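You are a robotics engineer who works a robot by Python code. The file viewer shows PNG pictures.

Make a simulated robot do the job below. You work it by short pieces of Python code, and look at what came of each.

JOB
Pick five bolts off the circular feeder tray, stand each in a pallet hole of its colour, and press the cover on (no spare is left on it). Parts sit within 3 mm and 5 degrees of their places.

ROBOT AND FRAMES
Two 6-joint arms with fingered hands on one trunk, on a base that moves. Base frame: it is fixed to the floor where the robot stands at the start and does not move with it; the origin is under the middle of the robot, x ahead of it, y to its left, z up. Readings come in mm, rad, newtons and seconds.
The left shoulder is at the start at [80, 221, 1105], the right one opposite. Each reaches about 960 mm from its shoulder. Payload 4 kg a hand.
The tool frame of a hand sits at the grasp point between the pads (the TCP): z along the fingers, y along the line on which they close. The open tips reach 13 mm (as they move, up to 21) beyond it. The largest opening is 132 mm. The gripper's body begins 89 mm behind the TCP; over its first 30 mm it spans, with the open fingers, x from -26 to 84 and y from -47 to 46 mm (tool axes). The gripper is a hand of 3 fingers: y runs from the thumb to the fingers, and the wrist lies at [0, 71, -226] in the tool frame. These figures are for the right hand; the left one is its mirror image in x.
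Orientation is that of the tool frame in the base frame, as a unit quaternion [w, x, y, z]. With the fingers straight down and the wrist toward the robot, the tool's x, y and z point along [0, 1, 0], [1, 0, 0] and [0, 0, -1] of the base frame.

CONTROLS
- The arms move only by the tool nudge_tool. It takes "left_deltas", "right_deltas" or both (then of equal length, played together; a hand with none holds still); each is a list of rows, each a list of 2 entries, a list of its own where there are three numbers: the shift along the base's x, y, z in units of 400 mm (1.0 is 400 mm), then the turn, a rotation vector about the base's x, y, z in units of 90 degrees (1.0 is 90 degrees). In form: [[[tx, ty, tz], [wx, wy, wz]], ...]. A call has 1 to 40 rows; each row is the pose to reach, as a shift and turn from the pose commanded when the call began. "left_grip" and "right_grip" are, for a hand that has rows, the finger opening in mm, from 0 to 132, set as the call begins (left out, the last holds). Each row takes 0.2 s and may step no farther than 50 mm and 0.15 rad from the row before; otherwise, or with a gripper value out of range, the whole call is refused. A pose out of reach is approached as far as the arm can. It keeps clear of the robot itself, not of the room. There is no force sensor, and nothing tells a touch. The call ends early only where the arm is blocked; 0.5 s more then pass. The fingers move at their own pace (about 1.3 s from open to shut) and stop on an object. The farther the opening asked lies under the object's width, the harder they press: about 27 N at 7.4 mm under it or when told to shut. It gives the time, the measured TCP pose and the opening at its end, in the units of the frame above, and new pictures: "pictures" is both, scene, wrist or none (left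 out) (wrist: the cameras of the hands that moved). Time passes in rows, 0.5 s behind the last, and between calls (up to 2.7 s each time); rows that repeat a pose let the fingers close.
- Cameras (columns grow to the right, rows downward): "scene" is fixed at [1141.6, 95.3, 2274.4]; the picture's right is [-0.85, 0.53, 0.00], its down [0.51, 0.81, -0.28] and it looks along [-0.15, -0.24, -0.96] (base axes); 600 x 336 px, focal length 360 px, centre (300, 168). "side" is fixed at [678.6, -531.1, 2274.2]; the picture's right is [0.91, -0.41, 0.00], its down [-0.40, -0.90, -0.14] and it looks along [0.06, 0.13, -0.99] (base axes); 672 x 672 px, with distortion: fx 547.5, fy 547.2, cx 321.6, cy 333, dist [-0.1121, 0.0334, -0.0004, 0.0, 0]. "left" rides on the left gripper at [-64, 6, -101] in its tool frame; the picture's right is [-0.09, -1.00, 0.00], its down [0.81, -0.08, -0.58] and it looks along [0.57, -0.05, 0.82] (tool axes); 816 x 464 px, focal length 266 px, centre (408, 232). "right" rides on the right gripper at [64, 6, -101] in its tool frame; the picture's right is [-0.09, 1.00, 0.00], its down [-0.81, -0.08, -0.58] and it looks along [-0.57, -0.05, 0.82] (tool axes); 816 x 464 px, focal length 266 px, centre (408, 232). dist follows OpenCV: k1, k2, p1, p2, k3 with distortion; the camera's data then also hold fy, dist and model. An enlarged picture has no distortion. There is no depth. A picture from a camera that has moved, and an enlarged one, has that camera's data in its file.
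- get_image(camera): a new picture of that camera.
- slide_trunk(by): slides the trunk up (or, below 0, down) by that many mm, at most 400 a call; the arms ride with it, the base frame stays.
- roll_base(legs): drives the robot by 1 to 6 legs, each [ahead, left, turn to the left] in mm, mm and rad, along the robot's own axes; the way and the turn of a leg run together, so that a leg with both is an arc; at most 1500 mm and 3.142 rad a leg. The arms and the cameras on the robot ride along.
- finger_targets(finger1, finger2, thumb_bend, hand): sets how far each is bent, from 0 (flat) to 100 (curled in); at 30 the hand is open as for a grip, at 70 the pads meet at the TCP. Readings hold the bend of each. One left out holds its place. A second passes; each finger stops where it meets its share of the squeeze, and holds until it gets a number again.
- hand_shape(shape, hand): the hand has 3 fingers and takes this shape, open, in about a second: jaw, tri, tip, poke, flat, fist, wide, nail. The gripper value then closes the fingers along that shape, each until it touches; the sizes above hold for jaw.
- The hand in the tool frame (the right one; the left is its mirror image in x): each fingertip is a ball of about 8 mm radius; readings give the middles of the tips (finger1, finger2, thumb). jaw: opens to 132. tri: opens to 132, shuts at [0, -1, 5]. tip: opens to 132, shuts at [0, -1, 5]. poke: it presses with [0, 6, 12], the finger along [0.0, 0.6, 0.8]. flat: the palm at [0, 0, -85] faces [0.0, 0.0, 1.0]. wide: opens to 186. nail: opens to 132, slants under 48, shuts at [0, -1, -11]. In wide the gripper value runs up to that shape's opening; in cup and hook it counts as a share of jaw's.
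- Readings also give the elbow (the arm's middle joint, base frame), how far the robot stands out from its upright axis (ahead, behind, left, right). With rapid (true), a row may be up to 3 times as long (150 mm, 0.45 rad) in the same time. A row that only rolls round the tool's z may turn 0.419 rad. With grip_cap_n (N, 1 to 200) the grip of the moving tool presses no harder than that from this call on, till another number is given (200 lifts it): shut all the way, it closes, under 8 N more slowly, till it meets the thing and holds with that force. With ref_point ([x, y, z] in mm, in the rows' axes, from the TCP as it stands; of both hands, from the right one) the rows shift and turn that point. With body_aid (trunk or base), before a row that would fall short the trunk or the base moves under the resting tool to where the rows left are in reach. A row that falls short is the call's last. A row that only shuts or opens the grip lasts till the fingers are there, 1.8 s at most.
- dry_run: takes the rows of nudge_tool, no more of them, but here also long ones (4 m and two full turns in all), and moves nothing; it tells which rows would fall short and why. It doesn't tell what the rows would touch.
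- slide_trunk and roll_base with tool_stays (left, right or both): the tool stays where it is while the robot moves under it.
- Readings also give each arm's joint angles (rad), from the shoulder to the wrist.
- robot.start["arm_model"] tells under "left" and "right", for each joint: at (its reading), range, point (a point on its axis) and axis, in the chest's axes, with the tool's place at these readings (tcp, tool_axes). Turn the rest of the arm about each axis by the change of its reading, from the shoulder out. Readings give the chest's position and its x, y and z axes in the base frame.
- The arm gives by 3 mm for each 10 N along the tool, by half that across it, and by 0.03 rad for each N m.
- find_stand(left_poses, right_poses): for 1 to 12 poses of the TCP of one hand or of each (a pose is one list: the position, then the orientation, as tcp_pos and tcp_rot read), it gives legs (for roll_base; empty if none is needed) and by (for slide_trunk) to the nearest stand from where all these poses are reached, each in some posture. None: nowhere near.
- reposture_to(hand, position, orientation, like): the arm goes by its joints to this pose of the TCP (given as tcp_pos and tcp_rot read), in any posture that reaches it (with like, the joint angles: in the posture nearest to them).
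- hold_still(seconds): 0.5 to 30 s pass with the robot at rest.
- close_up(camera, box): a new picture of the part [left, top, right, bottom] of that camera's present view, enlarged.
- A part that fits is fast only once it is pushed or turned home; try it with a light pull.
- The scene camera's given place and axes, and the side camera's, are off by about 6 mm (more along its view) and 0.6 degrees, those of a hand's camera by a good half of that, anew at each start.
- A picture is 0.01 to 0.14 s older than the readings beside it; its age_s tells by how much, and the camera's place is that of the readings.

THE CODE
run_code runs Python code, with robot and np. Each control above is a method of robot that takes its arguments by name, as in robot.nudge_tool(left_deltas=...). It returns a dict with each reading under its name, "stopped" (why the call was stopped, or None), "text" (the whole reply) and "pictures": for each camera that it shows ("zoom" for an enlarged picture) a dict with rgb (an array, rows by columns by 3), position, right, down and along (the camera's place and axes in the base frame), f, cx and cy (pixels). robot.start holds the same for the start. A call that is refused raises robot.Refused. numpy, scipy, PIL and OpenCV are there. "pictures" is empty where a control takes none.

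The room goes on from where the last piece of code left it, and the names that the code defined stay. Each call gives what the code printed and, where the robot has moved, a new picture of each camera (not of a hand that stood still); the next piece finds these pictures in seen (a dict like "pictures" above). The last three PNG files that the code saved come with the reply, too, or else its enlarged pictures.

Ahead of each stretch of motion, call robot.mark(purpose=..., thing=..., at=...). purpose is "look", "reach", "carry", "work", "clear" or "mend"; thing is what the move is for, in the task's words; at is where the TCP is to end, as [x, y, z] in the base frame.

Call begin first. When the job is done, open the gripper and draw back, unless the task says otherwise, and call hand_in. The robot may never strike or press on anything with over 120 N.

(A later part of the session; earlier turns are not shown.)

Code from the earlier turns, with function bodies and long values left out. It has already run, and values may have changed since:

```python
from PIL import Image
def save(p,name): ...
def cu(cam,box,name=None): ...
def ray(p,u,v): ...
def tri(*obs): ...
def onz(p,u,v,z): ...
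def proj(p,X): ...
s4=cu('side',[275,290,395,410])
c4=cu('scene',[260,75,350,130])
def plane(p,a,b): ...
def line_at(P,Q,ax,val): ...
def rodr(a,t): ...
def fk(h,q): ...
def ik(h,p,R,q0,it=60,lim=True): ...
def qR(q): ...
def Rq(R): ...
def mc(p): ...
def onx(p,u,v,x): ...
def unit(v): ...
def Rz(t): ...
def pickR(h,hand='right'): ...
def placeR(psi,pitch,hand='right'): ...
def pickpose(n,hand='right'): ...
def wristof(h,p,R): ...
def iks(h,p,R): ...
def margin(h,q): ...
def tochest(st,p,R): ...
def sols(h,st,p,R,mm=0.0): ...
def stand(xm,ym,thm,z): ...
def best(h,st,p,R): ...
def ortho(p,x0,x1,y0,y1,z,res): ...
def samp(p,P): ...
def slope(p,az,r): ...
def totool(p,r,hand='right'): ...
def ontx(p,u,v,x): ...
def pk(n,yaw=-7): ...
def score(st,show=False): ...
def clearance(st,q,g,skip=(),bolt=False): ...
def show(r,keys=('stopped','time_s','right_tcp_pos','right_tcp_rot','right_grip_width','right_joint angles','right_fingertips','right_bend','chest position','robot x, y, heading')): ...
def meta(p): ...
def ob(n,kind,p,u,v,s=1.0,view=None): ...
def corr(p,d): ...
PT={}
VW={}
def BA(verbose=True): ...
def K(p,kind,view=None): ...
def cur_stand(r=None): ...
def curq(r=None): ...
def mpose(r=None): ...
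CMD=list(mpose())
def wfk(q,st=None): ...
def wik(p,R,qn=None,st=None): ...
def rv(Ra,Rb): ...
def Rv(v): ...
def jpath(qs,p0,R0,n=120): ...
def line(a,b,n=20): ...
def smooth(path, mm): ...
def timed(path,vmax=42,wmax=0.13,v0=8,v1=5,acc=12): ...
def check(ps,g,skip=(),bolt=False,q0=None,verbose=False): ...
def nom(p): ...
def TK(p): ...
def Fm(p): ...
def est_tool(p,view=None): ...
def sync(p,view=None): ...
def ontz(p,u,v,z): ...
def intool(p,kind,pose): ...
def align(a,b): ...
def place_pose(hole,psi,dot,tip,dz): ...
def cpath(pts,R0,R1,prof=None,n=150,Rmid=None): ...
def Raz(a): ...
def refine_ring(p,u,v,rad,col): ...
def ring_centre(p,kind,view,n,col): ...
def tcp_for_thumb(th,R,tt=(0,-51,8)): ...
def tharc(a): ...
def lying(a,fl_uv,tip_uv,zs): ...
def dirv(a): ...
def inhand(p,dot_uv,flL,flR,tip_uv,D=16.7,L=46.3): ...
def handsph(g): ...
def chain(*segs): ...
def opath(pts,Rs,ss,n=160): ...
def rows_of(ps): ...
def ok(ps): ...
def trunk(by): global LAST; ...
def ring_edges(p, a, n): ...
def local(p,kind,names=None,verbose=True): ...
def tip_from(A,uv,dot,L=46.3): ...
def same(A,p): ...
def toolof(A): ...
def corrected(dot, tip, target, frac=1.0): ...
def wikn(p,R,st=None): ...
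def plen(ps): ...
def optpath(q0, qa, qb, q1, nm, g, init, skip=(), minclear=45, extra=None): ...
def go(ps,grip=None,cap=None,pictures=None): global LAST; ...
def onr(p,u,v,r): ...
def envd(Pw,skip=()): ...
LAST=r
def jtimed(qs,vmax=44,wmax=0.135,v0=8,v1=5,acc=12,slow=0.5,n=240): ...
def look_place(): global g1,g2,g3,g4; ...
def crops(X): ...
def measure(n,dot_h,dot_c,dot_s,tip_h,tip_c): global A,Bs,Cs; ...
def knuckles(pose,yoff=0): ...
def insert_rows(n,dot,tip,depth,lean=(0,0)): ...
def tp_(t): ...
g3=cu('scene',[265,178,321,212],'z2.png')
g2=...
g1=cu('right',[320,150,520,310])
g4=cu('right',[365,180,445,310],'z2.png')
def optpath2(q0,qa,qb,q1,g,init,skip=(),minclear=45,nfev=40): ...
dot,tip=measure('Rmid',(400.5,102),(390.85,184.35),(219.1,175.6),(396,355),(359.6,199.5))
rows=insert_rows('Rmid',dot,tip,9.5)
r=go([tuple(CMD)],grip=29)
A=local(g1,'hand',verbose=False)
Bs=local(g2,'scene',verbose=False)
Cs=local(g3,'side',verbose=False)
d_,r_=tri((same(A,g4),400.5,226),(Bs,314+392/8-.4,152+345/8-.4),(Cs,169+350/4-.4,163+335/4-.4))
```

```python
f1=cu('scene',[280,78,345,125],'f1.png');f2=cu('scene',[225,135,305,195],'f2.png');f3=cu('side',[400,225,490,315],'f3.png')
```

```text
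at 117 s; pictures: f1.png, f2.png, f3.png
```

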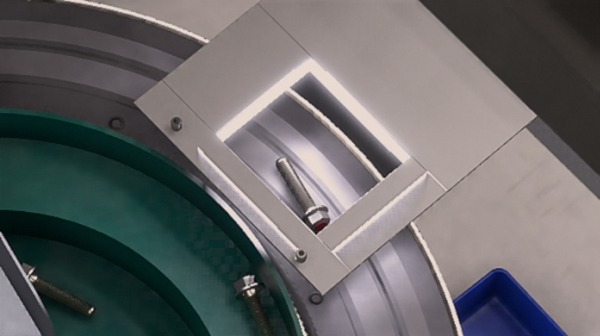

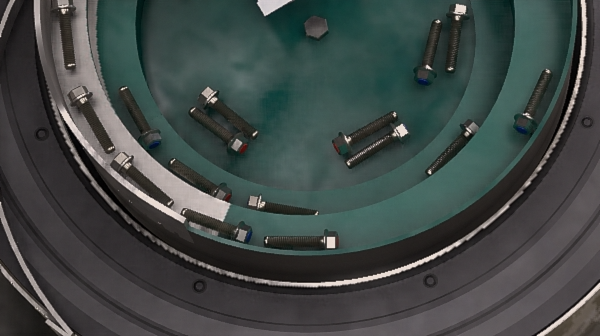

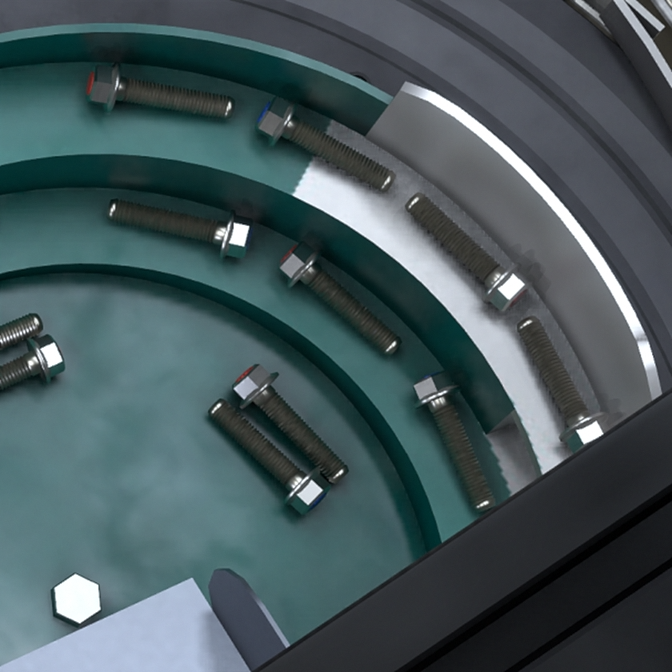

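```python
for n in ['z1','z2','z3','sp','cp','sb','cb','cb2','zA','zB','zC','zD','zE','zF','s1','s3','cc','s4','c4','zG','zH','zI','s5','c5','s6','s7','sr','cr','sw','cw','zh']:
    p=globals()[n];print(n,np.round(p['position']),p['rgb'].shape,round(p['f']),round(p['cx']),round(p['cy']))
st=robot.start['pictures'];print(st.keys())
a0=np.asarray(st['side']['rgb']).astype(np.uint8)[190:430,290:530];a1=np.asarray(robot.get_image(camera='side')['pictures']['side']['rgb']).astype(np.uint8)[190:430,290:530]
Image.fromarray(np.hstack([a0,a1])).resize((1440,720),Image.BICUBIC).save('f1.png')
a0=np.asarray(st['scene']['rgb']).astype(np.uint8)[65:225,185:345];a1=np.asarray(robot.get_image(camera='scene')['pictures']['scene']['rgb']).astype(np.uint8)[65:225,185:345]
Image.fromarray(np.hstack([a0,a1])).resize((1440,720),Image.BICUBIC).save('f2.png')
```

```text
z1 [1142.   95. 2274.] (336, 600, 3) 2398 367 55
z2 [1142.   95. 2274.] (336, 600, 3) 2014 216 297
z3 [1142.   95. 2274.] (336, 600, 3) 2197 270 568
sp [ 679. -531. 2274.] (672, 672, 3) 5960 1454 1635
cp [1142.   95. 2274.] (336, 600, 3) 2324 -378 -142
sb [ 679. -531. 2274.] (672, 672, 3) 3024 121 799
cb [1142.   95. 2274.] (336, 600, 3) 2398 367 55
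cb2 [1142.   95. 2274.] (336, 600, 3) 2014 216 297
zA [ 679. -531. 2274.] (672, 672, 3) 860 543 562
zB [ 679. -531. 2274.] (672, 672, 3) 870 287 103
zC [1142.   95. 2274.] (336, 600, 3) 719 240 336
zD [1142.   95. 2274.] (336, 600, 3) 719 0 56
zE [1142.   95. 2274.] (336, 600, 3) 930 326 434
zF [1142.   95. 2274.] (336, 600, 3) 636 70 297
s1 [ 679. -531. 2274.] (672, 672, 3) 2986 788 961
s3 [ 679. -531. 2274.] (672, 672, 3) 1493 538 570
cc [1142.   95. 2274.] (336, 600, 3) 2627 -467 161
s4 [ 679. -531. 2274.] (672, 672, 3) 3052 261 240
c4 [1142.   95. 2274.] (336, 600, 3) 2197 270 568
zG [1142.   95. 2274.] (336, 600, 3) 2014 244 801
zH [ 679. -531. 2274.] (672, 672, 3) 3052 345 184
zI [1142.   95. 2274.] (336, 600, 3) 604 504 282
s5 [ 679. -531. 2274.] (672, 672, 3) 2964 -426 766
c5 [1142.   95. 2274.] (336, 600, 3) 2197 544 263
s6 [ 679. -531. 2274.] (672, 672, 3) 6104 -150 873
s7 [ 679. -531. 2274.] (672, 672, 3) 5995 -806 1308
sr [ 679. -531. 2274.] (672, 672, 3) 4463 -600 1270
cr [1142.   95. 2274.] (336, 600, 3) 2398 600 21
sw [ 679. -531. 2274.] (672, 672, 3) 2420 29 574
cw [1142.   95. 2274.] (336, 600, 3) 1511 405 202
zh [ 679. -531. 2274.] (672, 672, 3) 3454 1832 290
dict_keys(['scene', 'right', 'left', 'side'])
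at 117 s; pictures: f1.png, f2.png
```

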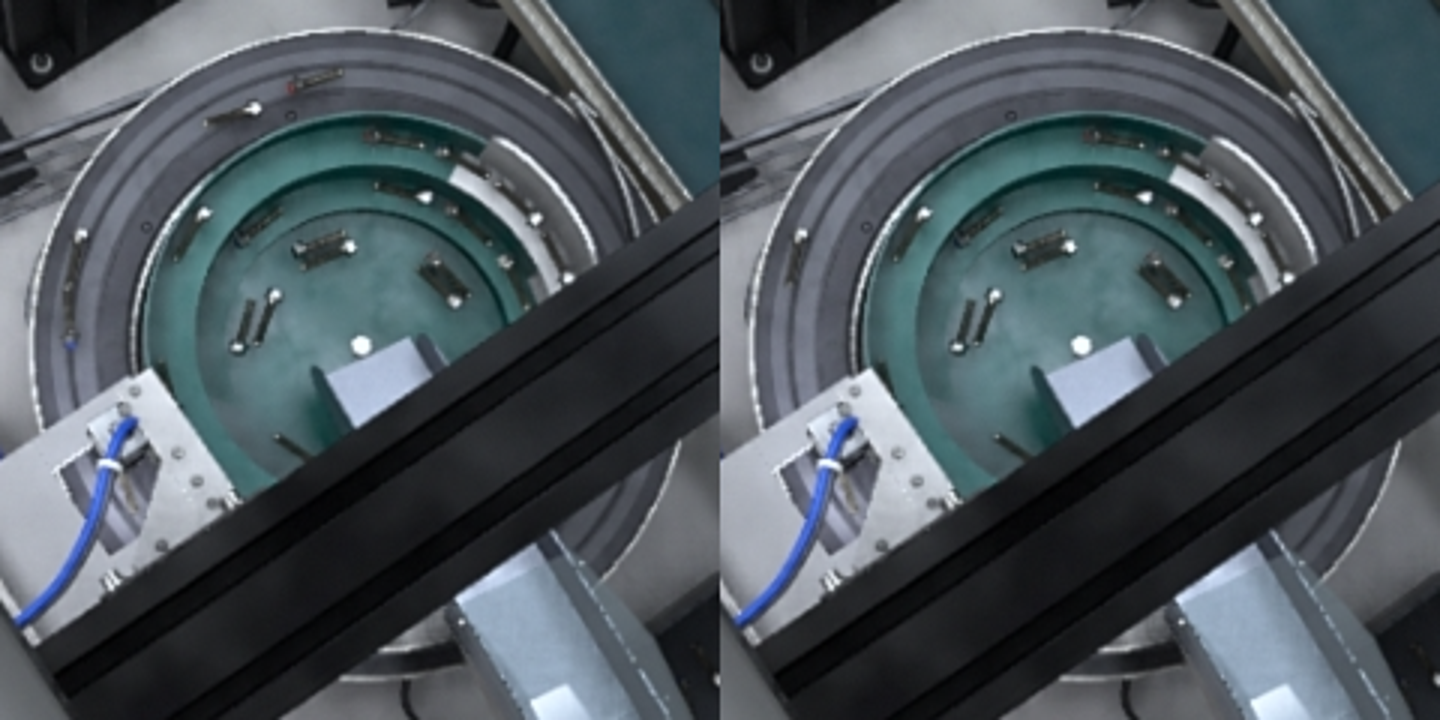

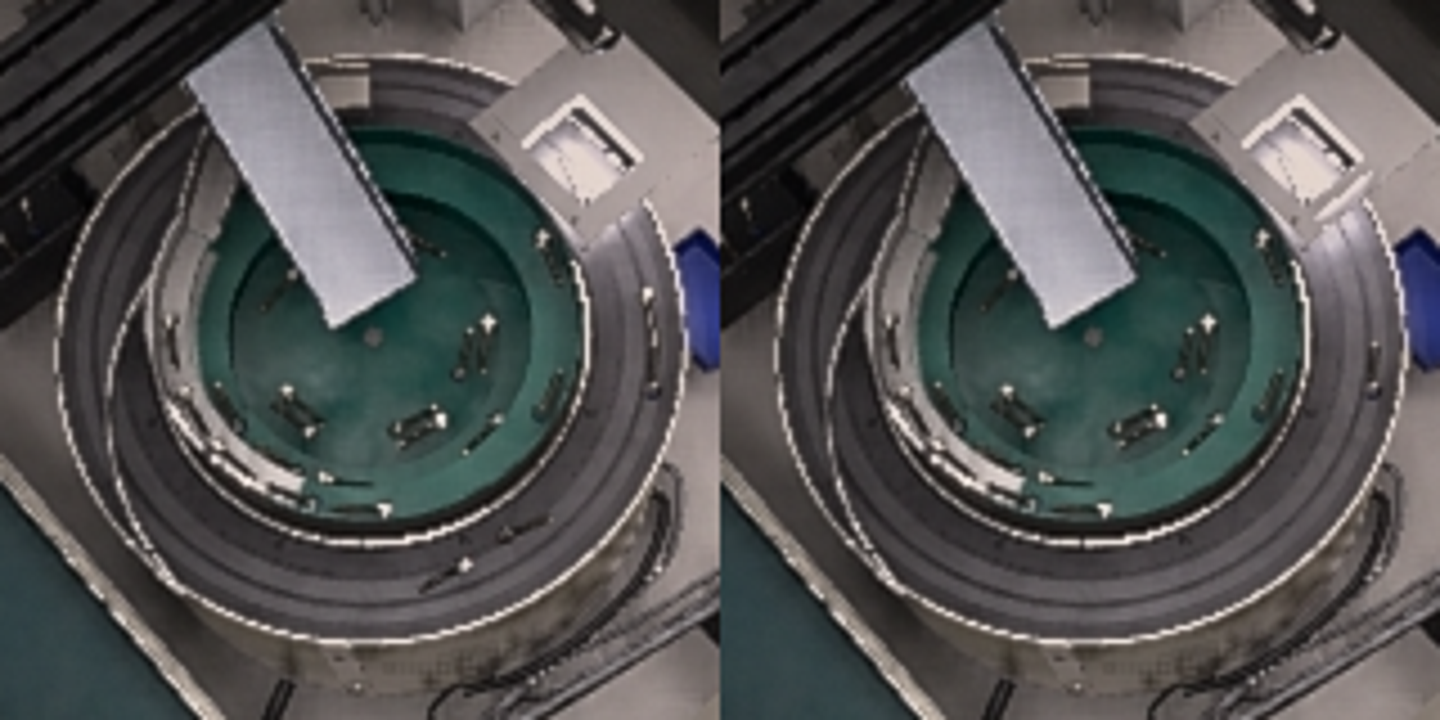

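```python
import cv2
def warp_to(src,dst):
    s=dst['f']/src['f'];M=np.array([[s,0,dst['cx']-s*src['cx']],[0,s,dst['cy']-s*src['cy']]])
    return cv2.warpAffine(np.asarray(src['rgb']).astype(np.uint8),M,np.asarray(dst['rgb']).shape[1::-1],flags=cv2.INTER_CUBIC)
ims=[]
for n in ['s1','s5','s6','s7','sb','sr']:
    ims.append(np.asarray(Image.fromarray(np.asarray(globals()[n]['rgb']).astype(np.uint8)).resize((480,480))))
Image.fromarray(np.vstack([np.hstack(ims[:3]),np.hstack(ims[3:])])).save('f1.png')
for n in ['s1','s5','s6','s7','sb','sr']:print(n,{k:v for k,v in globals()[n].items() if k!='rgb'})
```

```text
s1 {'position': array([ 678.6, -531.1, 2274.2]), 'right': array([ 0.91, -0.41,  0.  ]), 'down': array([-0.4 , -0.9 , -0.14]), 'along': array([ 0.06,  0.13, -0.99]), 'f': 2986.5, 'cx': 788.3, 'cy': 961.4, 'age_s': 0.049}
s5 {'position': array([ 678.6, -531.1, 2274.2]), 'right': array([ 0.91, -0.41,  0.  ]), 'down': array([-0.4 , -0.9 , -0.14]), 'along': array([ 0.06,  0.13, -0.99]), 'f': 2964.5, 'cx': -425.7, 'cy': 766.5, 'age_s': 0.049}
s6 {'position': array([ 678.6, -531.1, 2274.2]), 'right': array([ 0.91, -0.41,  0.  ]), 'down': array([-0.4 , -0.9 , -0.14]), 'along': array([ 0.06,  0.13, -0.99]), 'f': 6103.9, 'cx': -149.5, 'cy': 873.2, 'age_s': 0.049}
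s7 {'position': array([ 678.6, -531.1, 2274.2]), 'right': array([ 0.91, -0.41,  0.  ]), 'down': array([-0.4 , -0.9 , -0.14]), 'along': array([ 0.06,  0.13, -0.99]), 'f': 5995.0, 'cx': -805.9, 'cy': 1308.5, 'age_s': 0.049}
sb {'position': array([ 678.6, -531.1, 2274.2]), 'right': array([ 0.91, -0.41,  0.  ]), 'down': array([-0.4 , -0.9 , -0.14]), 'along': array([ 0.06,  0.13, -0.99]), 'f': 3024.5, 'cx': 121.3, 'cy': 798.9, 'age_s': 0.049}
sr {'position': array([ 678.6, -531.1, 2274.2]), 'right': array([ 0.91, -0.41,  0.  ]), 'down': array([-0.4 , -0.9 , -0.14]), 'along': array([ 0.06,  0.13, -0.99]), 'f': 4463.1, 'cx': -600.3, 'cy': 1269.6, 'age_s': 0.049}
at 117 s; pictures: f1.png
```

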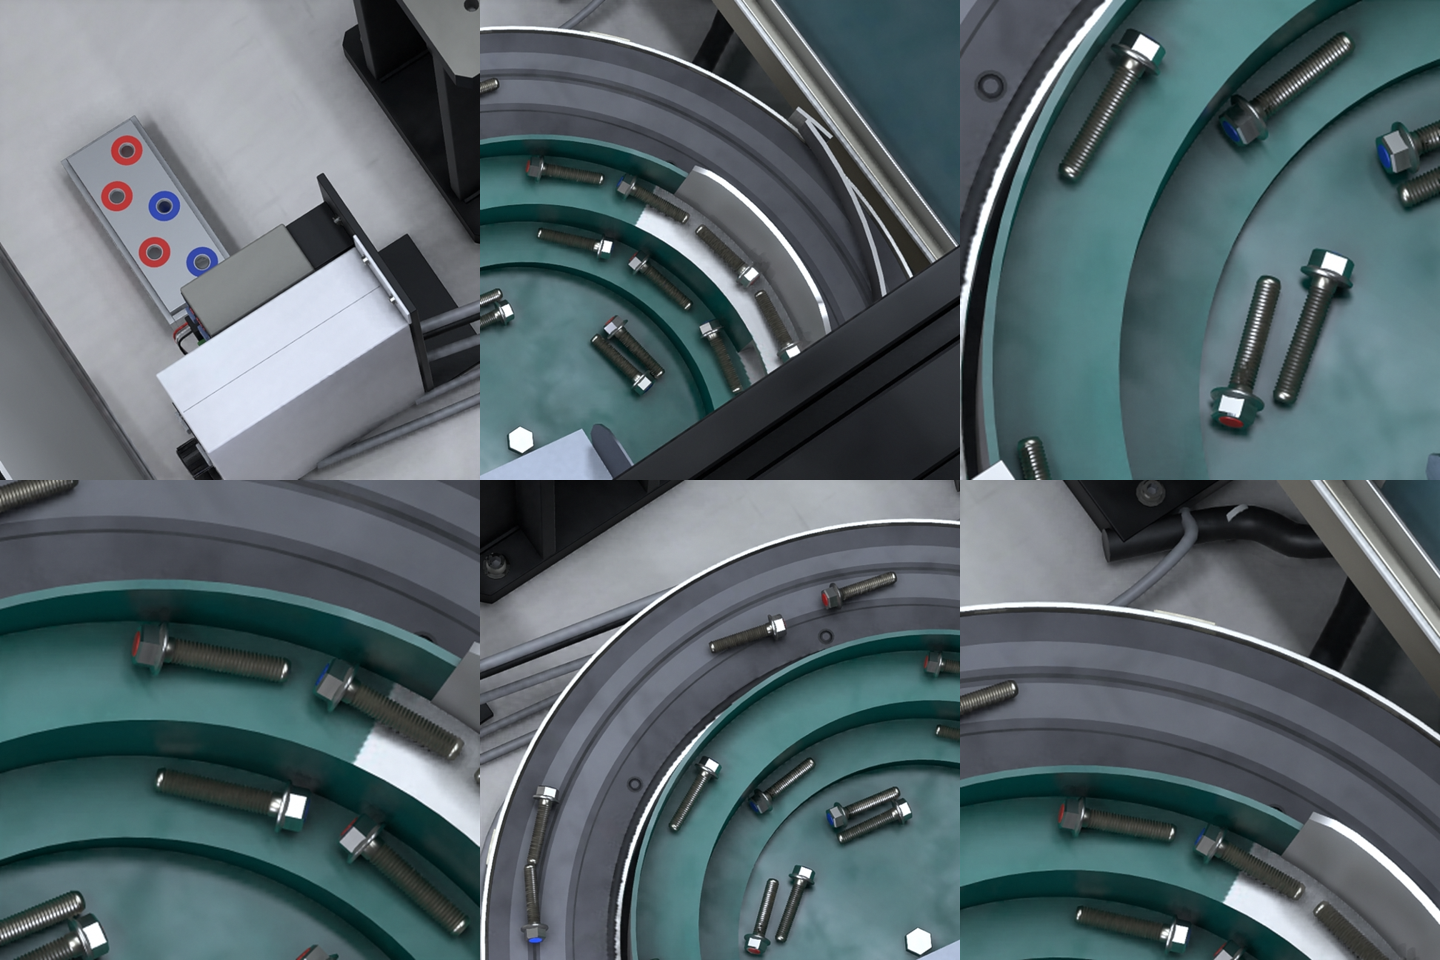

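```python
def box_of(p,f0=547.5,cx0=321.6,cy0=333,k1=-0.1121,k2=0.0334):
    h,w=p['rgb'].shape[:2];out=[]
    for u,v in((0,0),(w,h)):
        x=(u-p['cx'])/p['f'];y=(v-p['cy'])/p['f'];r2=x*x+y*y;d=1+k1*r2+k2*r2*r2;out+=[int(round(cx0+f0*x*d)),int(round(cy0+f0*y*d))]
    return out
rows=[]
for n in ['sb','s5']:
    e=globals()[n];b=box_of(e);nw=cu('side',b);w=warp_to(e,nw);a=np.asarray(nw['rgb']).astype(np.uint8)
    df=np.clip(128+2*(cv2.GaussianBlur(a,(0,0),1).astype(int)-cv2.GaussianBlur(w,(0,0),1)),0,255).astype(np.uint8);rows.append(df);print(b,nw['f'])
h=min(r_.shape[0] for r_ in rows)
Image.fromarray(np.hstack([r_[:h] for r_ in rows])).save('f1.png')
```

```text
[300, 190, 421, 310] 3008.7
[399, 193, 521, 316] 2915.2
at 117 s; pictures: f1.png
```

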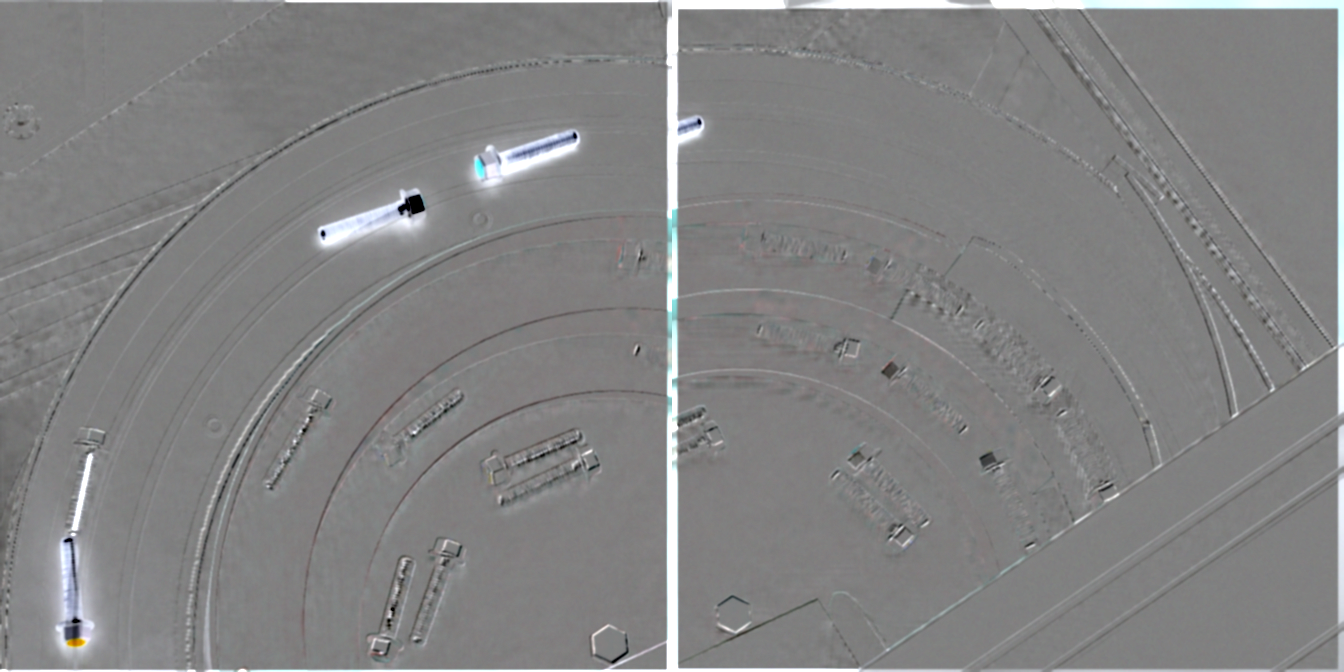

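```python
nw=cu('scene',[280,72,360,142])
L=[]
for n,p in list(globals().items()):
    if isinstance(p,dict) and 'rgb' in p and 'position' in p and abs(p['position'][0]-1141.6)<1 and p is not nw:
        try:w=warp_to(p,nw)
        except Exception as e: continue
        if (w.sum(2)>0).mean()>0.5:L.append((n,w))
L=[('start',warp_to(robot.start['pictures']['scene'],nw))]+L+[('now',np.asarray(nw['rgb']).astype(np.uint8)),('nowfull',warp_to(robot.get_image(camera='scene')['pictures']['scene'],nw))]
print([n for n,w in L])
ims=[cv2.putText(np.ascontiguousarray(cv2.resize(w,(360,202))),n,(5,20),0,0.7,(255,255,0),2) for n,w in L]
while len(ims)%4:ims.append(np.zeros_like(ims[0]))
Image.fromarray(np.vstack([np.hstack(ims[i:i+4]) for i in range(0,len(ims),4)])).save('f1.png')
```

```text
['start', 'z3', 'C', 'zC', 'zE', 'zF', 'c4', 'zI', 'now', 'nowfull']
at 117 s; pictures: f1.png
```

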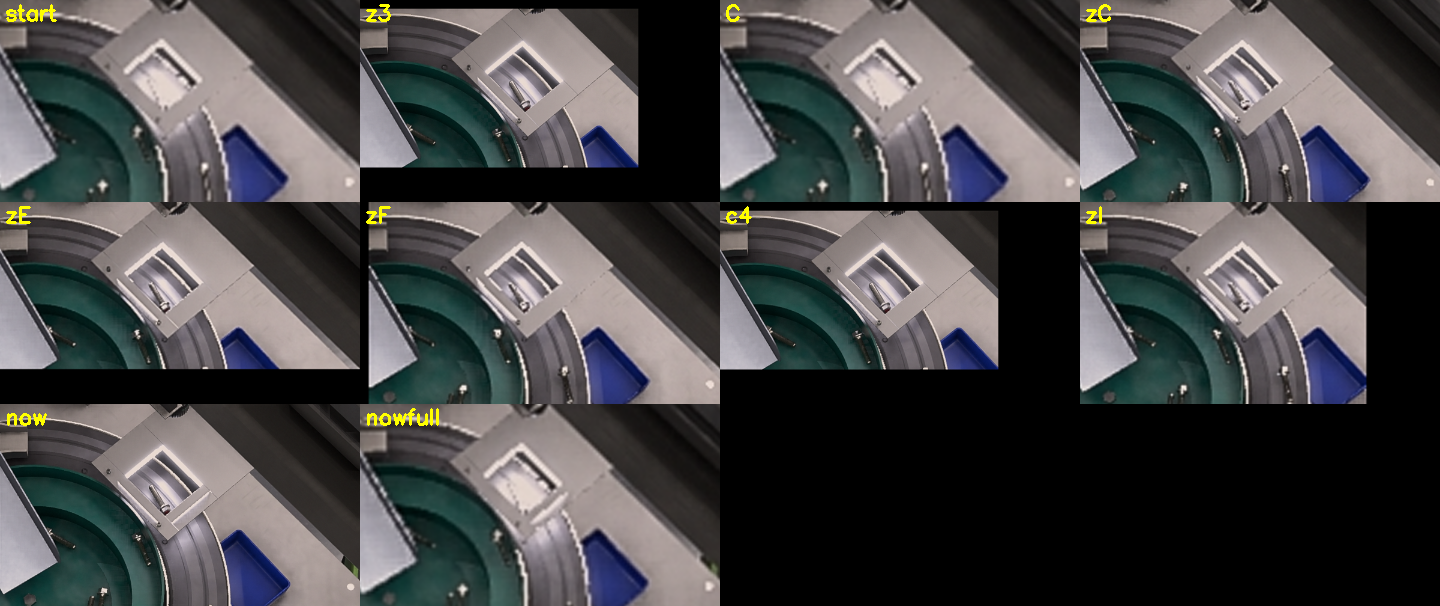

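```python
nw=cu('scene',[290,85,350,125])
a=np.asarray(nw['rgb']).astype(np.uint8);w=warp_to(c4,nw)
nw2=cu('side',[290,285,380,375]);a2=np.asarray(nw2['rgb']).astype(np.uint8)
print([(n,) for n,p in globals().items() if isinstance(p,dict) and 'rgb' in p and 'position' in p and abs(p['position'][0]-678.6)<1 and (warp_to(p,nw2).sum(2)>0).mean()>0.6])
Image.fromarray(np.hstack([w,a])).resize((1560,437),Image.BICUBIC).save('f1.png')
Image.fromarray(np.hstack([warp_to(s4,nw2),a2])).save('f2.png')
```

```text
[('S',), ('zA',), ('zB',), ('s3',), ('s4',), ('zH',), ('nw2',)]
at 117 s; pictures: f1.png, f2.png
```

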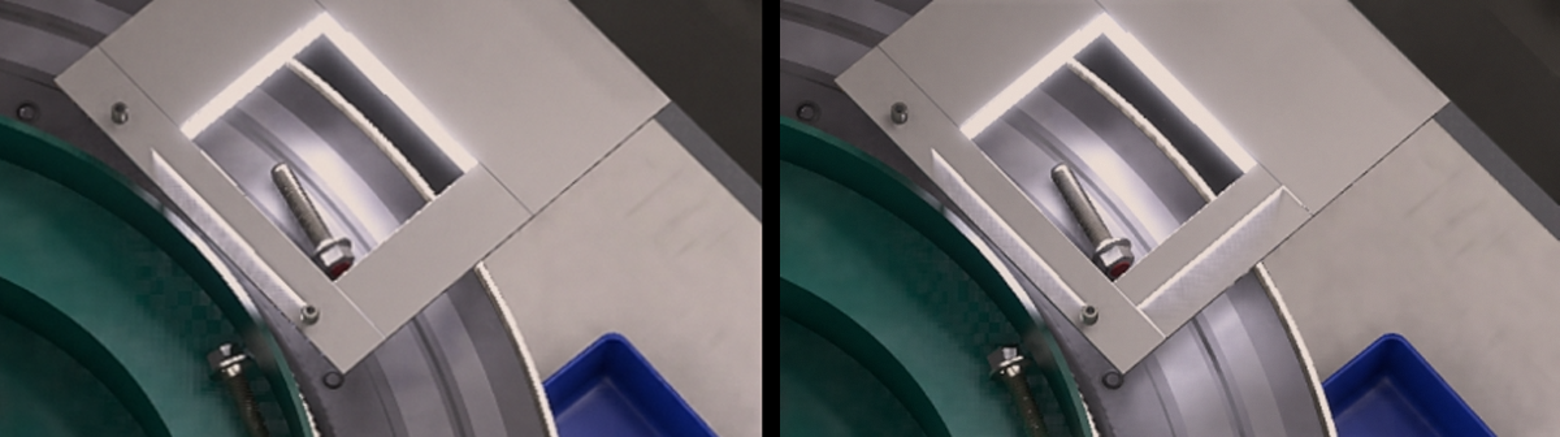

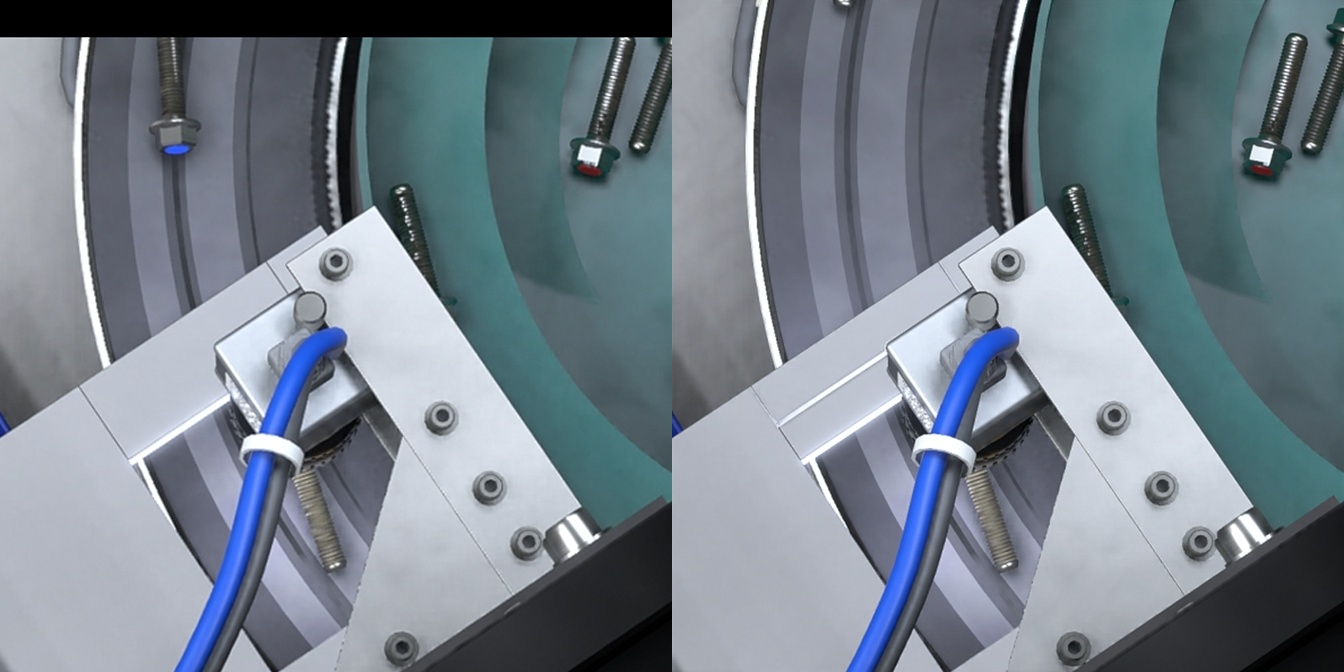

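```python
f3=cu('side',[298,258,338,298],'f3.png');f2=cu('scene',[312,135,342,160],'f2.png')
gp=np.array([805,-218,978.])
for dz in (0,100,160,220):
    st=np.array(cur_stand(),float);st[3]+=dz;out=[]
    for az in range(0,141,10):
        s=iks('right',*tochest(st,gp,Raz(az)))
        b=max([(round(float(margin('right',q)),2),round(float(q[4]),1)) for q in s]) if s else None
        out.append((az,b))
    print(dz,out)
```

```text
0 [(0, (-0.15, 2.2)), (10, (-0.25, 2.3)), (20, (-0.34, 2.3)), (30, (-0.44, 2.4)), (40, (-0.53, 2.5)), (50, (-0.62, 2.6)), (60, (-0.7, 2.7)), (70, (-0.77, 2.8)), (80, (-0.83, 2.8)), (90, (-0.85, 2.9)), (100, (-0.83, 2.8)), (110, (-0.78, 2.8)), (120, (-0.71, 2.7)), (130, (-0.62, 2.6)), (140, (-0.53, 2.5))]
100 [(0, (0.03, 2.0)), (10, (-0.07, 2.1)), (20, (-0.16, 2.2)), (30, (-0.26, 2.3)), (40, (-0.34, 2.3)), (50, (-0.42, 2.4)), (60, (-0.49, 2.5)), (70, (-0.54, 2.6)), (80, (-0.58, 2.6)), (90, (-0.59, 2.6)), (100, (-0.58, 2.6)), (110, (-0.54, 2.6)), (120, (-0.49, 2.5)), (130, (-0.42, 2.4)), (140, (-0.35, 2.4))]
160 [(0, (0.16, 1.8)), (10, (0.06, 1.9)), (20, (-0.04, 2.0)), (30, (-0.13, 2.1)), (40, (-0.21, 2.2)), (50, (-0.28, 2.3)), (60, (-0.34, 2.3)), (70, (-0.39, 2.4)), (80, (-0.41, 2.4)), (90, (-0.43, 2.4)), (100, (-0.42, 2.4)), (110, (-0.39, 2.4)), (120, (-0.34, 2.4)), (130, (-0.28, 2.3)), (140, (-0.21, 2.2))]
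220 [(0, (0.29, 1.7)), (10, (0.19, 1.8)), (20, (0.1, 1.9)), (30, (0.01, 2.0)), (40, (-0.06, 2.1)), (50, (-0.12, 2.1)), (60, (-0.18, 2.2)), (70, (-0.22, 2.2)), (80, (-0.24, 2.2)), (90, (-0.25, -2.3)), (100, (-0.24, 2.2)), (110, (-0.22, 2.2)), (120, (-0.18, 2.2)), (130, (-0.13, 2.1)), (140, (-0.06, 2.1))]
at 117 s; pictures: f3.png, f2.png
```

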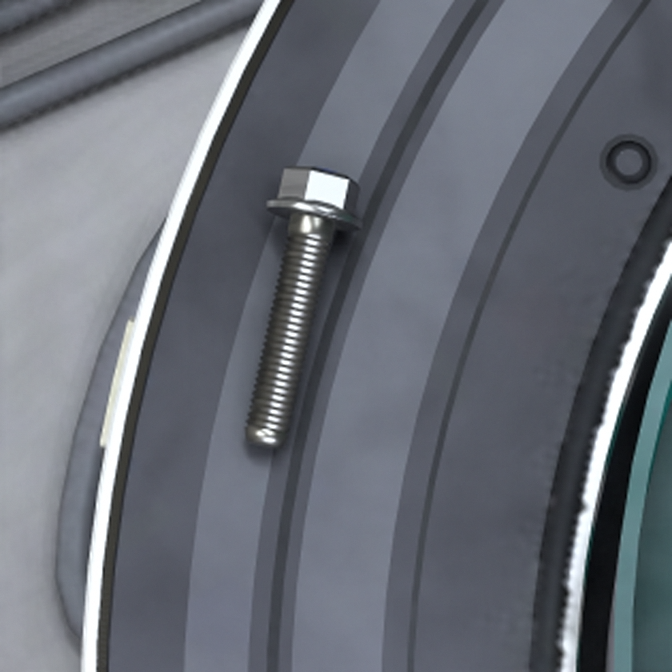

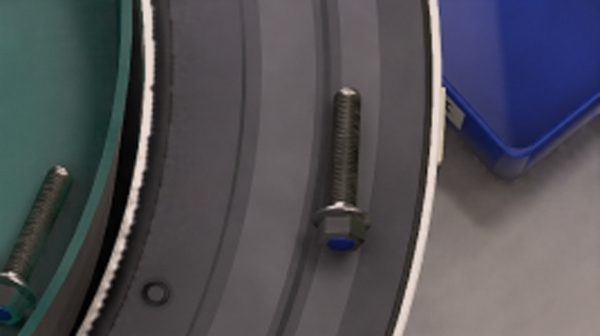

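```python
print(VW.keys())
for vw in [None]+list(VW.keys()):
    try:
        print(vw);lying(K(f3,'side',vw),(314,212),(264,440),980.4) if vw is None else None
        lying(K(f2,'scene',vw),(341,217),(347,92),980.4) if vw is None else None
    except Exception as e: print(e)
print(tri((K(f3,'side'),314,212),(K(f2,'scene'),341,217)),tri((K(f3,'side'),264,440),(K(f2,'scene'),347,92)))
def Rg(az,pitch,roll):
    R=Raz(az);return R@Rv(np.radians([0,pitch,0]))@Rv(np.radians([roll,0,0]))
print(Rg(40,6,0)[:,0],Rg(40,0,2)[:,1])
st=np.array(cur_stand(),float);st[3]+=220
for pitch,roll in((0,0),(6,0),(6,-2),(8,-2),(8,-3),(10,-3)):
    out=[]
    for az in range(20,61,5):
        R=Rg(az,pitch,roll);q=wikn(gp,R,tuple(st));out.append((az,round(float(margin('right',q)),2)))
    print(pitch,roll,out,q)
```

```text
dict_keys(['v0', 'v1', 'v2', 'v4', 'v6'])
None
flange [ 809.07 -211.03  988.9 ] tip [ 785.41 -243.46  984.5 ] len 40.4 heading 53.9 head top [ 813.37 -205.13  988.9 ]
flange [ 808.51 -212.1   988.9 ] tip [ 785.33 -243.83  984.5 ] len 39.5 heading 53.8 head top [ 812.81 -206.2   988.9 ]
v0
v1
v2
v4
v6
(array([ 808.95, -211.57,  990.87]), [0.1, 0.1]) (array([ 785.43, -243.63,  985.08]), [0.1, 0.1])
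[0.76 0.64 0.1 ] [ 0.64 -0.77 -0.03]
0 0 [(20, 0.1), (25, 0.05), (30, 0.01), (35, -0.03), (40, -0.06), (45, -0.09), (50, -0.13), (55, -0.15), (60, -0.18)] [ 0.95  0.33  1.24  0.35 -2.18  0.57]
6 0 [(20, 0.14), (25, 0.1), (30, 0.05), (35, 0.01), (40, -0.03), (45, -0.07), (50, -0.1), (55, -0.13), (60, -0.16)] [ 1.    0.3   1.28  0.41 -2.17  0.5 ]
6 -2 [(20, 0.16), (25, 0.11), (30, 0.07), (35, 0.03), (40, -0.01), (45, -0.05), (50, -0.08), (55, -0.12), (60, -0.14)] [ 0.99  0.28  1.31  0.4  -2.15  0.51]
8 -2 [(20, 0.18), (25, 0.13), (30, 0.08), (35, 0.04), (40, -0.0), (45, -0.04), (50, -0.08), (55, -0.11), (60, -0.14)] [ 1.    0.27  1.32  0.42 -2.14  0.49]
8 -3 [(20, 0.19), (25, 0.14), (30, 0.09), (35, 0.05), (40, 0.01), (45, -0.03), (50, -0.07), (55, -0.1), (60, -0.13)] [ 1.    0.26  1.34  0.41 -2.13  0.49]
10 -3 [(20, 0.21), (25, 0.16), (30, 0.11), (35, 0.06), (40, 0.02), (45, -0.02), (50, -0.06), (55, -0.09), (60, -0.12)] [ 1.02  0.25  1.35  0.43 -2.13  0.47]
at 117 s; pictures: none, as the robot has not moved
```

```python
st0=np.array(cur_stand(),float);q=curq()
for dz in (0,20,60,120,180,222):
    st=st0+[0,0,0,dz];print(dz,{n:round(v[0]) for n,v in clearance(tuple(st),q,29).items() if v[0]<70})
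hdB=np.array([813.1,-205.7,988.9]);hB=dirv(53.9) if False else np.array([np.cos(np.radians(53.9)),np.sin(np.radians(53.9)),0])
def grasp_pose(hd,h,R,zs,g=29,dotx=15.5,yoff=0):
    # TCP so that the bolt axis passes between the nails and its head top ends at tool x=dotx
    c=hd-h*dotx;loc=np.array([0,yoff,-11.3]);p=c-R@loc
    tips=np.array([[12,g/2+8,-11.2],[-12,g/2+8,-11.2],[0,-g/2-8.7,-11.5]]);low=((tips@R.T)[:,2]-[8,8,8.8]).min();p[2]=zs-low;return p,R
G=grasp_pose(hdB,hB,Rg(32,6,-2),980.4);H=(G[0]+[-2,1,26],Rg(28,7,-5))
stH=tuple(st0+[0,0,0,222])
for X in (G,H):
    q=wikn(*X,stH);print(X[0],q,margin('right',q),{n:(round(v[0]),v[1]) for n,v in clearance(stH,q,29).items() if v[0]<70})
print(LAST['text'][LAST['text'].find('trunk travel'):][:200])
```

```text
0 {'table': 21, 'cover': 44, 'pallet': 9, 'heads': -9}
20 {'table': 41, 'cover': 53, 'pallet': 29, 'heads': 11}
60 {'pallet': 69, 'heads': 51}
120 {}
180 {}
222 {}
[ 805.18 -217.93  978.58] [ 1.03  0.2   1.42  0.6  -1.95  0.97] 0.055091419971082134 {'win': (55, 29), 'sensor': (20, 17), 'ring': (0, 36), 'wall': (3, 26), 'track': (14, 25), 'floor': (44, 19), 'drum': (40, 36)}
[ 803.18 -216.93 1004.58] [ 1.01  0.15  1.56  0.6  -1.95  1.08] 0.06152541282784352 {'win': (59, 29), 'sensor': (26, 17), 'ring': (25, 36), 'wall': (18, 19), 'track': (33, 19), 'floor': (70, 22), 'drum': (65, 36)}
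trunk travel left (down, up): [-616.0, 224.0]
robot x, y, heading: [145.6, -140.9, 0.882]
stands out: [570.0, 290.0, 448.0, 320.0]
chest position: [146.5, -140.4, 1363.9]
chest axes: [[0.6333, 0.7739,
at 117 s; pictures: none, as the robot has not moved
```

```python
robot.mark(purpose='clear',thing='red bolt',at=list(map(float,(CMD[0]+[0,0,222]).round())))
trunk(222)
print(LAST['time_s'],curq(),mpose()[0],LAST['text'][LAST['text'].find('trunk travel'):][:60])
G=grasp_pose(hdB,hB,Rg(32,6,-2),980.4);H=(G[0]+[-2,1,26],Rg(28,7,-5))
q0=curq();q1=wikn(*H);qpre=wikn(H[0]+[-14,10,28],Rg(24,10,-9));print(q0,qpre,q1)
init=[q0+(qpre-q0)*t for t in (.25,.5,.75)]
qs=optpath2(q0,[],[qpre],q1,29,init,minclear=45,nfev=15)
for q in qs: print(q,wfk(q)[0].round())
ps=jtimed(qs);ps[-1]=H
check(ps,29,verbose=True);ok(ps)
```

```text
trunk None [147.4, -139.7, 1584.9] err [-0.05  1.46  1.76] grip 29.4
119.9 [-0.59  0.04  0.96  1.28  0.85  0.6 ] [622.1 162.5 958.3] trunk travel left (down, up): [-838.0, 2.0]
robot x, y, head
[-0.59  0.04  0.96  1.28  0.85  0.6 ] [ 0.98  0.06  1.77  0.58 -1.91  1.19] [ 1.01  0.15  1.57  0.6  -1.95  1.08]
cost 10.3 15
[-0.59  0.04  0.96  1.28  0.85  0.6 ] [623. 163. 960.]
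[-0.51 -0.02  1.06  1.26  0.73  0.62] [642. 148. 956.]
[ 0.68 -0.18  1.75  0.67 -1.19  1.13] [781. -79. 977.]
[ 0.75 -0.15  1.81  0.63 -1.37  1.18] [ 779. -108.  994.]
[ 0.98  0.06  1.77  0.58 -1.91  1.19] [ 789. -207. 1033.]
[ 1.01  0.15  1.57  0.6  -1.95  1.08] [ 803. -217. 1005.]
0 [-0.55  0.01  1.01  1.27  0.78  0.62] [633. 153. 954.]
1 [-0.46 -0.06  1.11  1.23  0.65  0.64] [653. 139. 952.]
2 [-0.29 -0.14  1.24  1.12  0.42  0.75] [684. 121. 954.]
3 [-0.13 -0.18  1.34  1.05  0.2   0.79] [710.  99. 951.]
4 [-0.01 -0.2   1.39  1.06  0.03  0.78] [727.  82. 949.]
5 [ 0.11 -0.22  1.44  1.05 -0.15  0.77] [743.  66. 949.]
6 [ 0.27 -0.22  1.51  0.99 -0.4   0.82] [761.  42. 952.]
7 [ 0.41 -0.22  1.58  0.85 -0.63  0.95] [773.   7. 950.]
8 [ 0.55 -0.2   1.65  0.76 -0.89  1.04] [780. -31. 958.]
9 [ 0.66 -0.18  1.74  0.69 -1.14  1.11] [782. -70. 973.]
10 [ 0.75 -0.15  1.81  0.63 -1.37  1.18] [ 779. -107.  994.]
11 [ 0.83 -0.09  1.84  0.6  -1.59  1.21] [ 781. -145. 1014.]
12 [ 0.92 -0.01  1.83  0.58 -1.8   1.21] [ 785. -184. 1029.]
13 [ 0.99  0.08  1.74  0.59 -1.93  1.17] [ 791. -212. 1030.]
14 [ 1.01  0.13  1.63  0.59 -1.95  1.11] [ 799. -217. 1014.]
15 [ 1.01  0.15  1.57  0.6  -1.95  1.08] [ 803. -217. 1005.]
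rows 16 joint margin (np.float64(0.055), 14) max joint step 0.26 end q [ 1.01  0.15  1.57  0.6  -1.95  1.08] {'plate': (48, 'row', 5, 'sph', 27), 'ped': (55, 'row', 7, 'sph', 18), 'ring': (25, 'row', 15, 'sph', 36), 'sensor': (26, 'row', 15, 'sph', 17), 'wall': (18, 'row', 15, 'sph', 19), 'track': (33, 'row', 15, 'sph', 19), 'win': (59, 'row', 15, 'sph', 29)}
every row is in reach
at 120 s; pictures: scene, right, left, side
```

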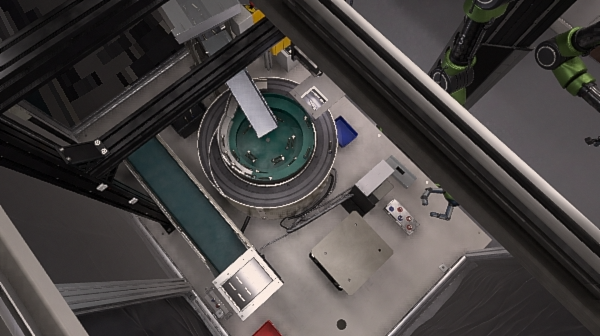

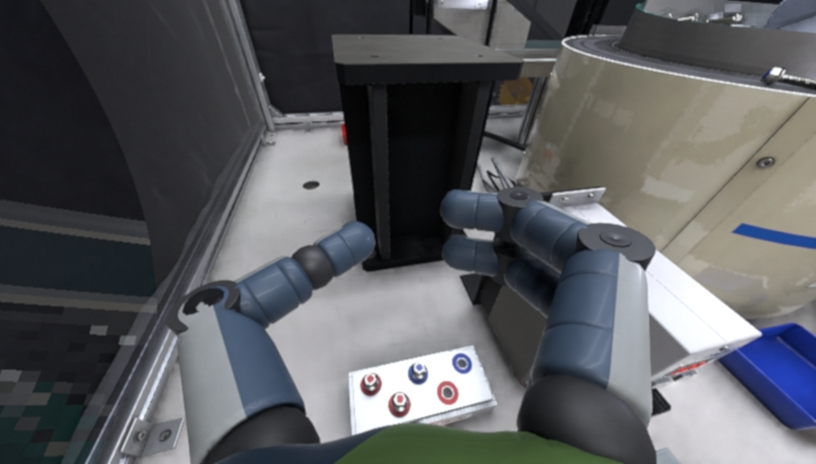

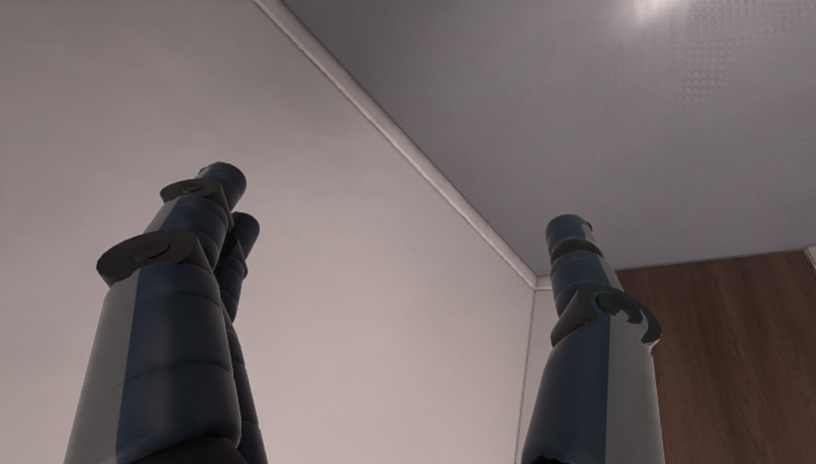

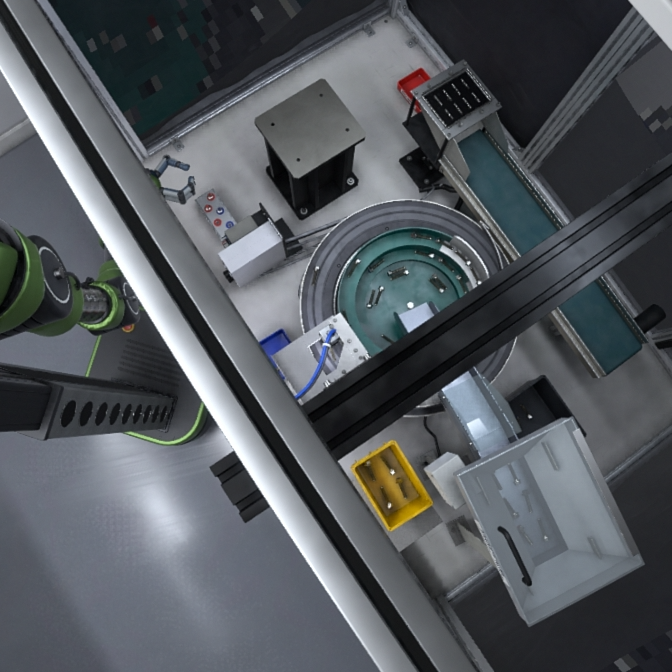

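```python
robot.mark(purpose='reach',thing='blue bolt',at=list(map(float,G[0].round())))
r=go(ps)
g1=cu('right',[320,150,520,330],'z1.png')
```

```text
t 123.7 stopped None tcp [ 804.7 -218.7 1005.6] err [ 1.5 -1.8  1. ] rot err [-0.03 -0.15  0.15] grip 29.6 q [ 1.02  0.15  1.58  0.6  -1.96  1.07] chest z 1585.6
at 124 s; pictures: scene, right, side, z1.png
```

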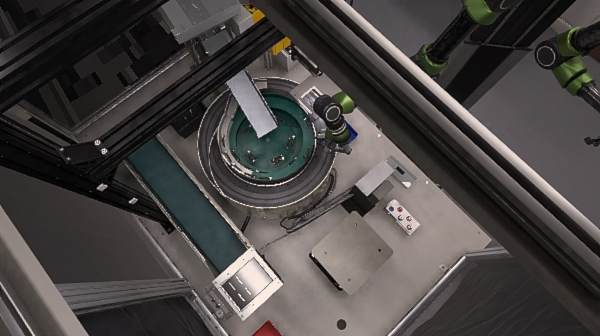

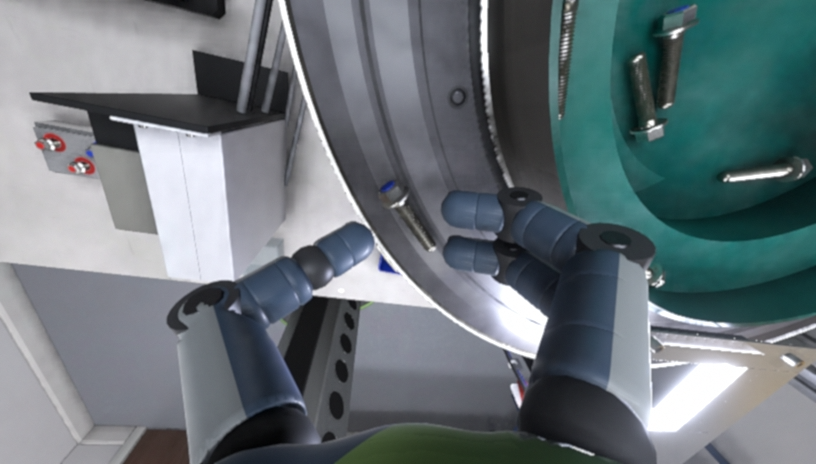

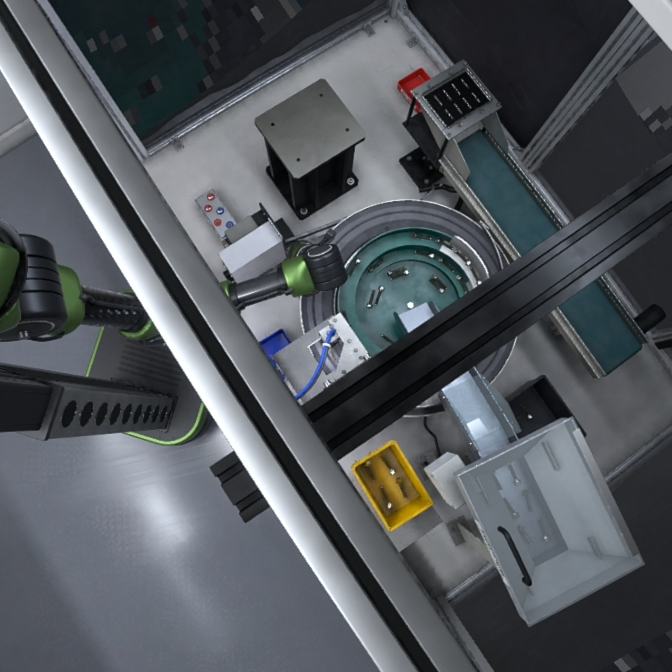

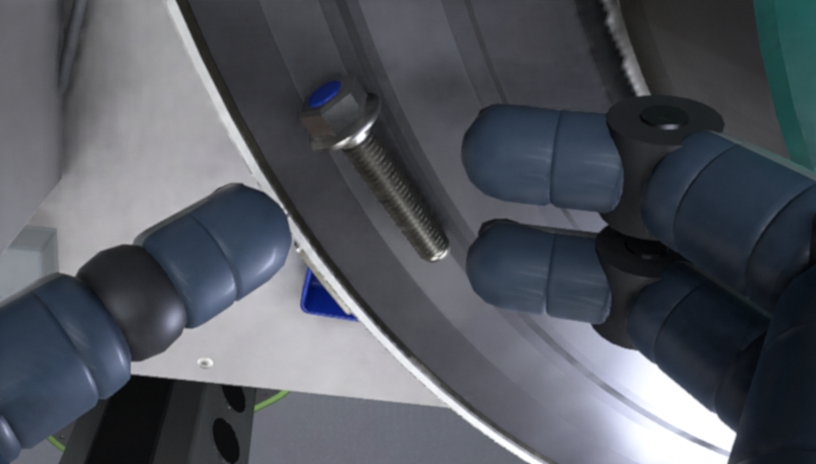

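```python
g4=cu('right',[370,170,450,260],'z2.png')
A=K(g1,'hand');print(est_tool(g1)[0],mpose()[0],CMD[0])
hd,h=lying(A,(346,121),(433,249),980.4)
print(tri((A,346,121),(K(f3,'side'),314,212)),tri((A,433,249),(K(f3,'side'),264,440)))
print(np.linalg.norm(onz(A,313,146,988.9)-onz(A,378,96,988.9)))
```

```text
[ 804.55 -219.37 1004.84] [ 804.7 -218.7 1005.6] [ 803.18 -216.93 1004.58]
flange [ 809.78 -212.1   988.9 ] tip [ 786.6 -242.5  984.5] len 38.5 heading 52.7 head top [ 814.21 -206.3   988.9 ]
(array([ 809.46, -211.6 ,  989.33]), [0.6, 0.6]) (array([ 785.64, -243.13,  982.69]), [0.1, 0.1])
16.563277835128005
at 124 s; pictures: z2.png
```

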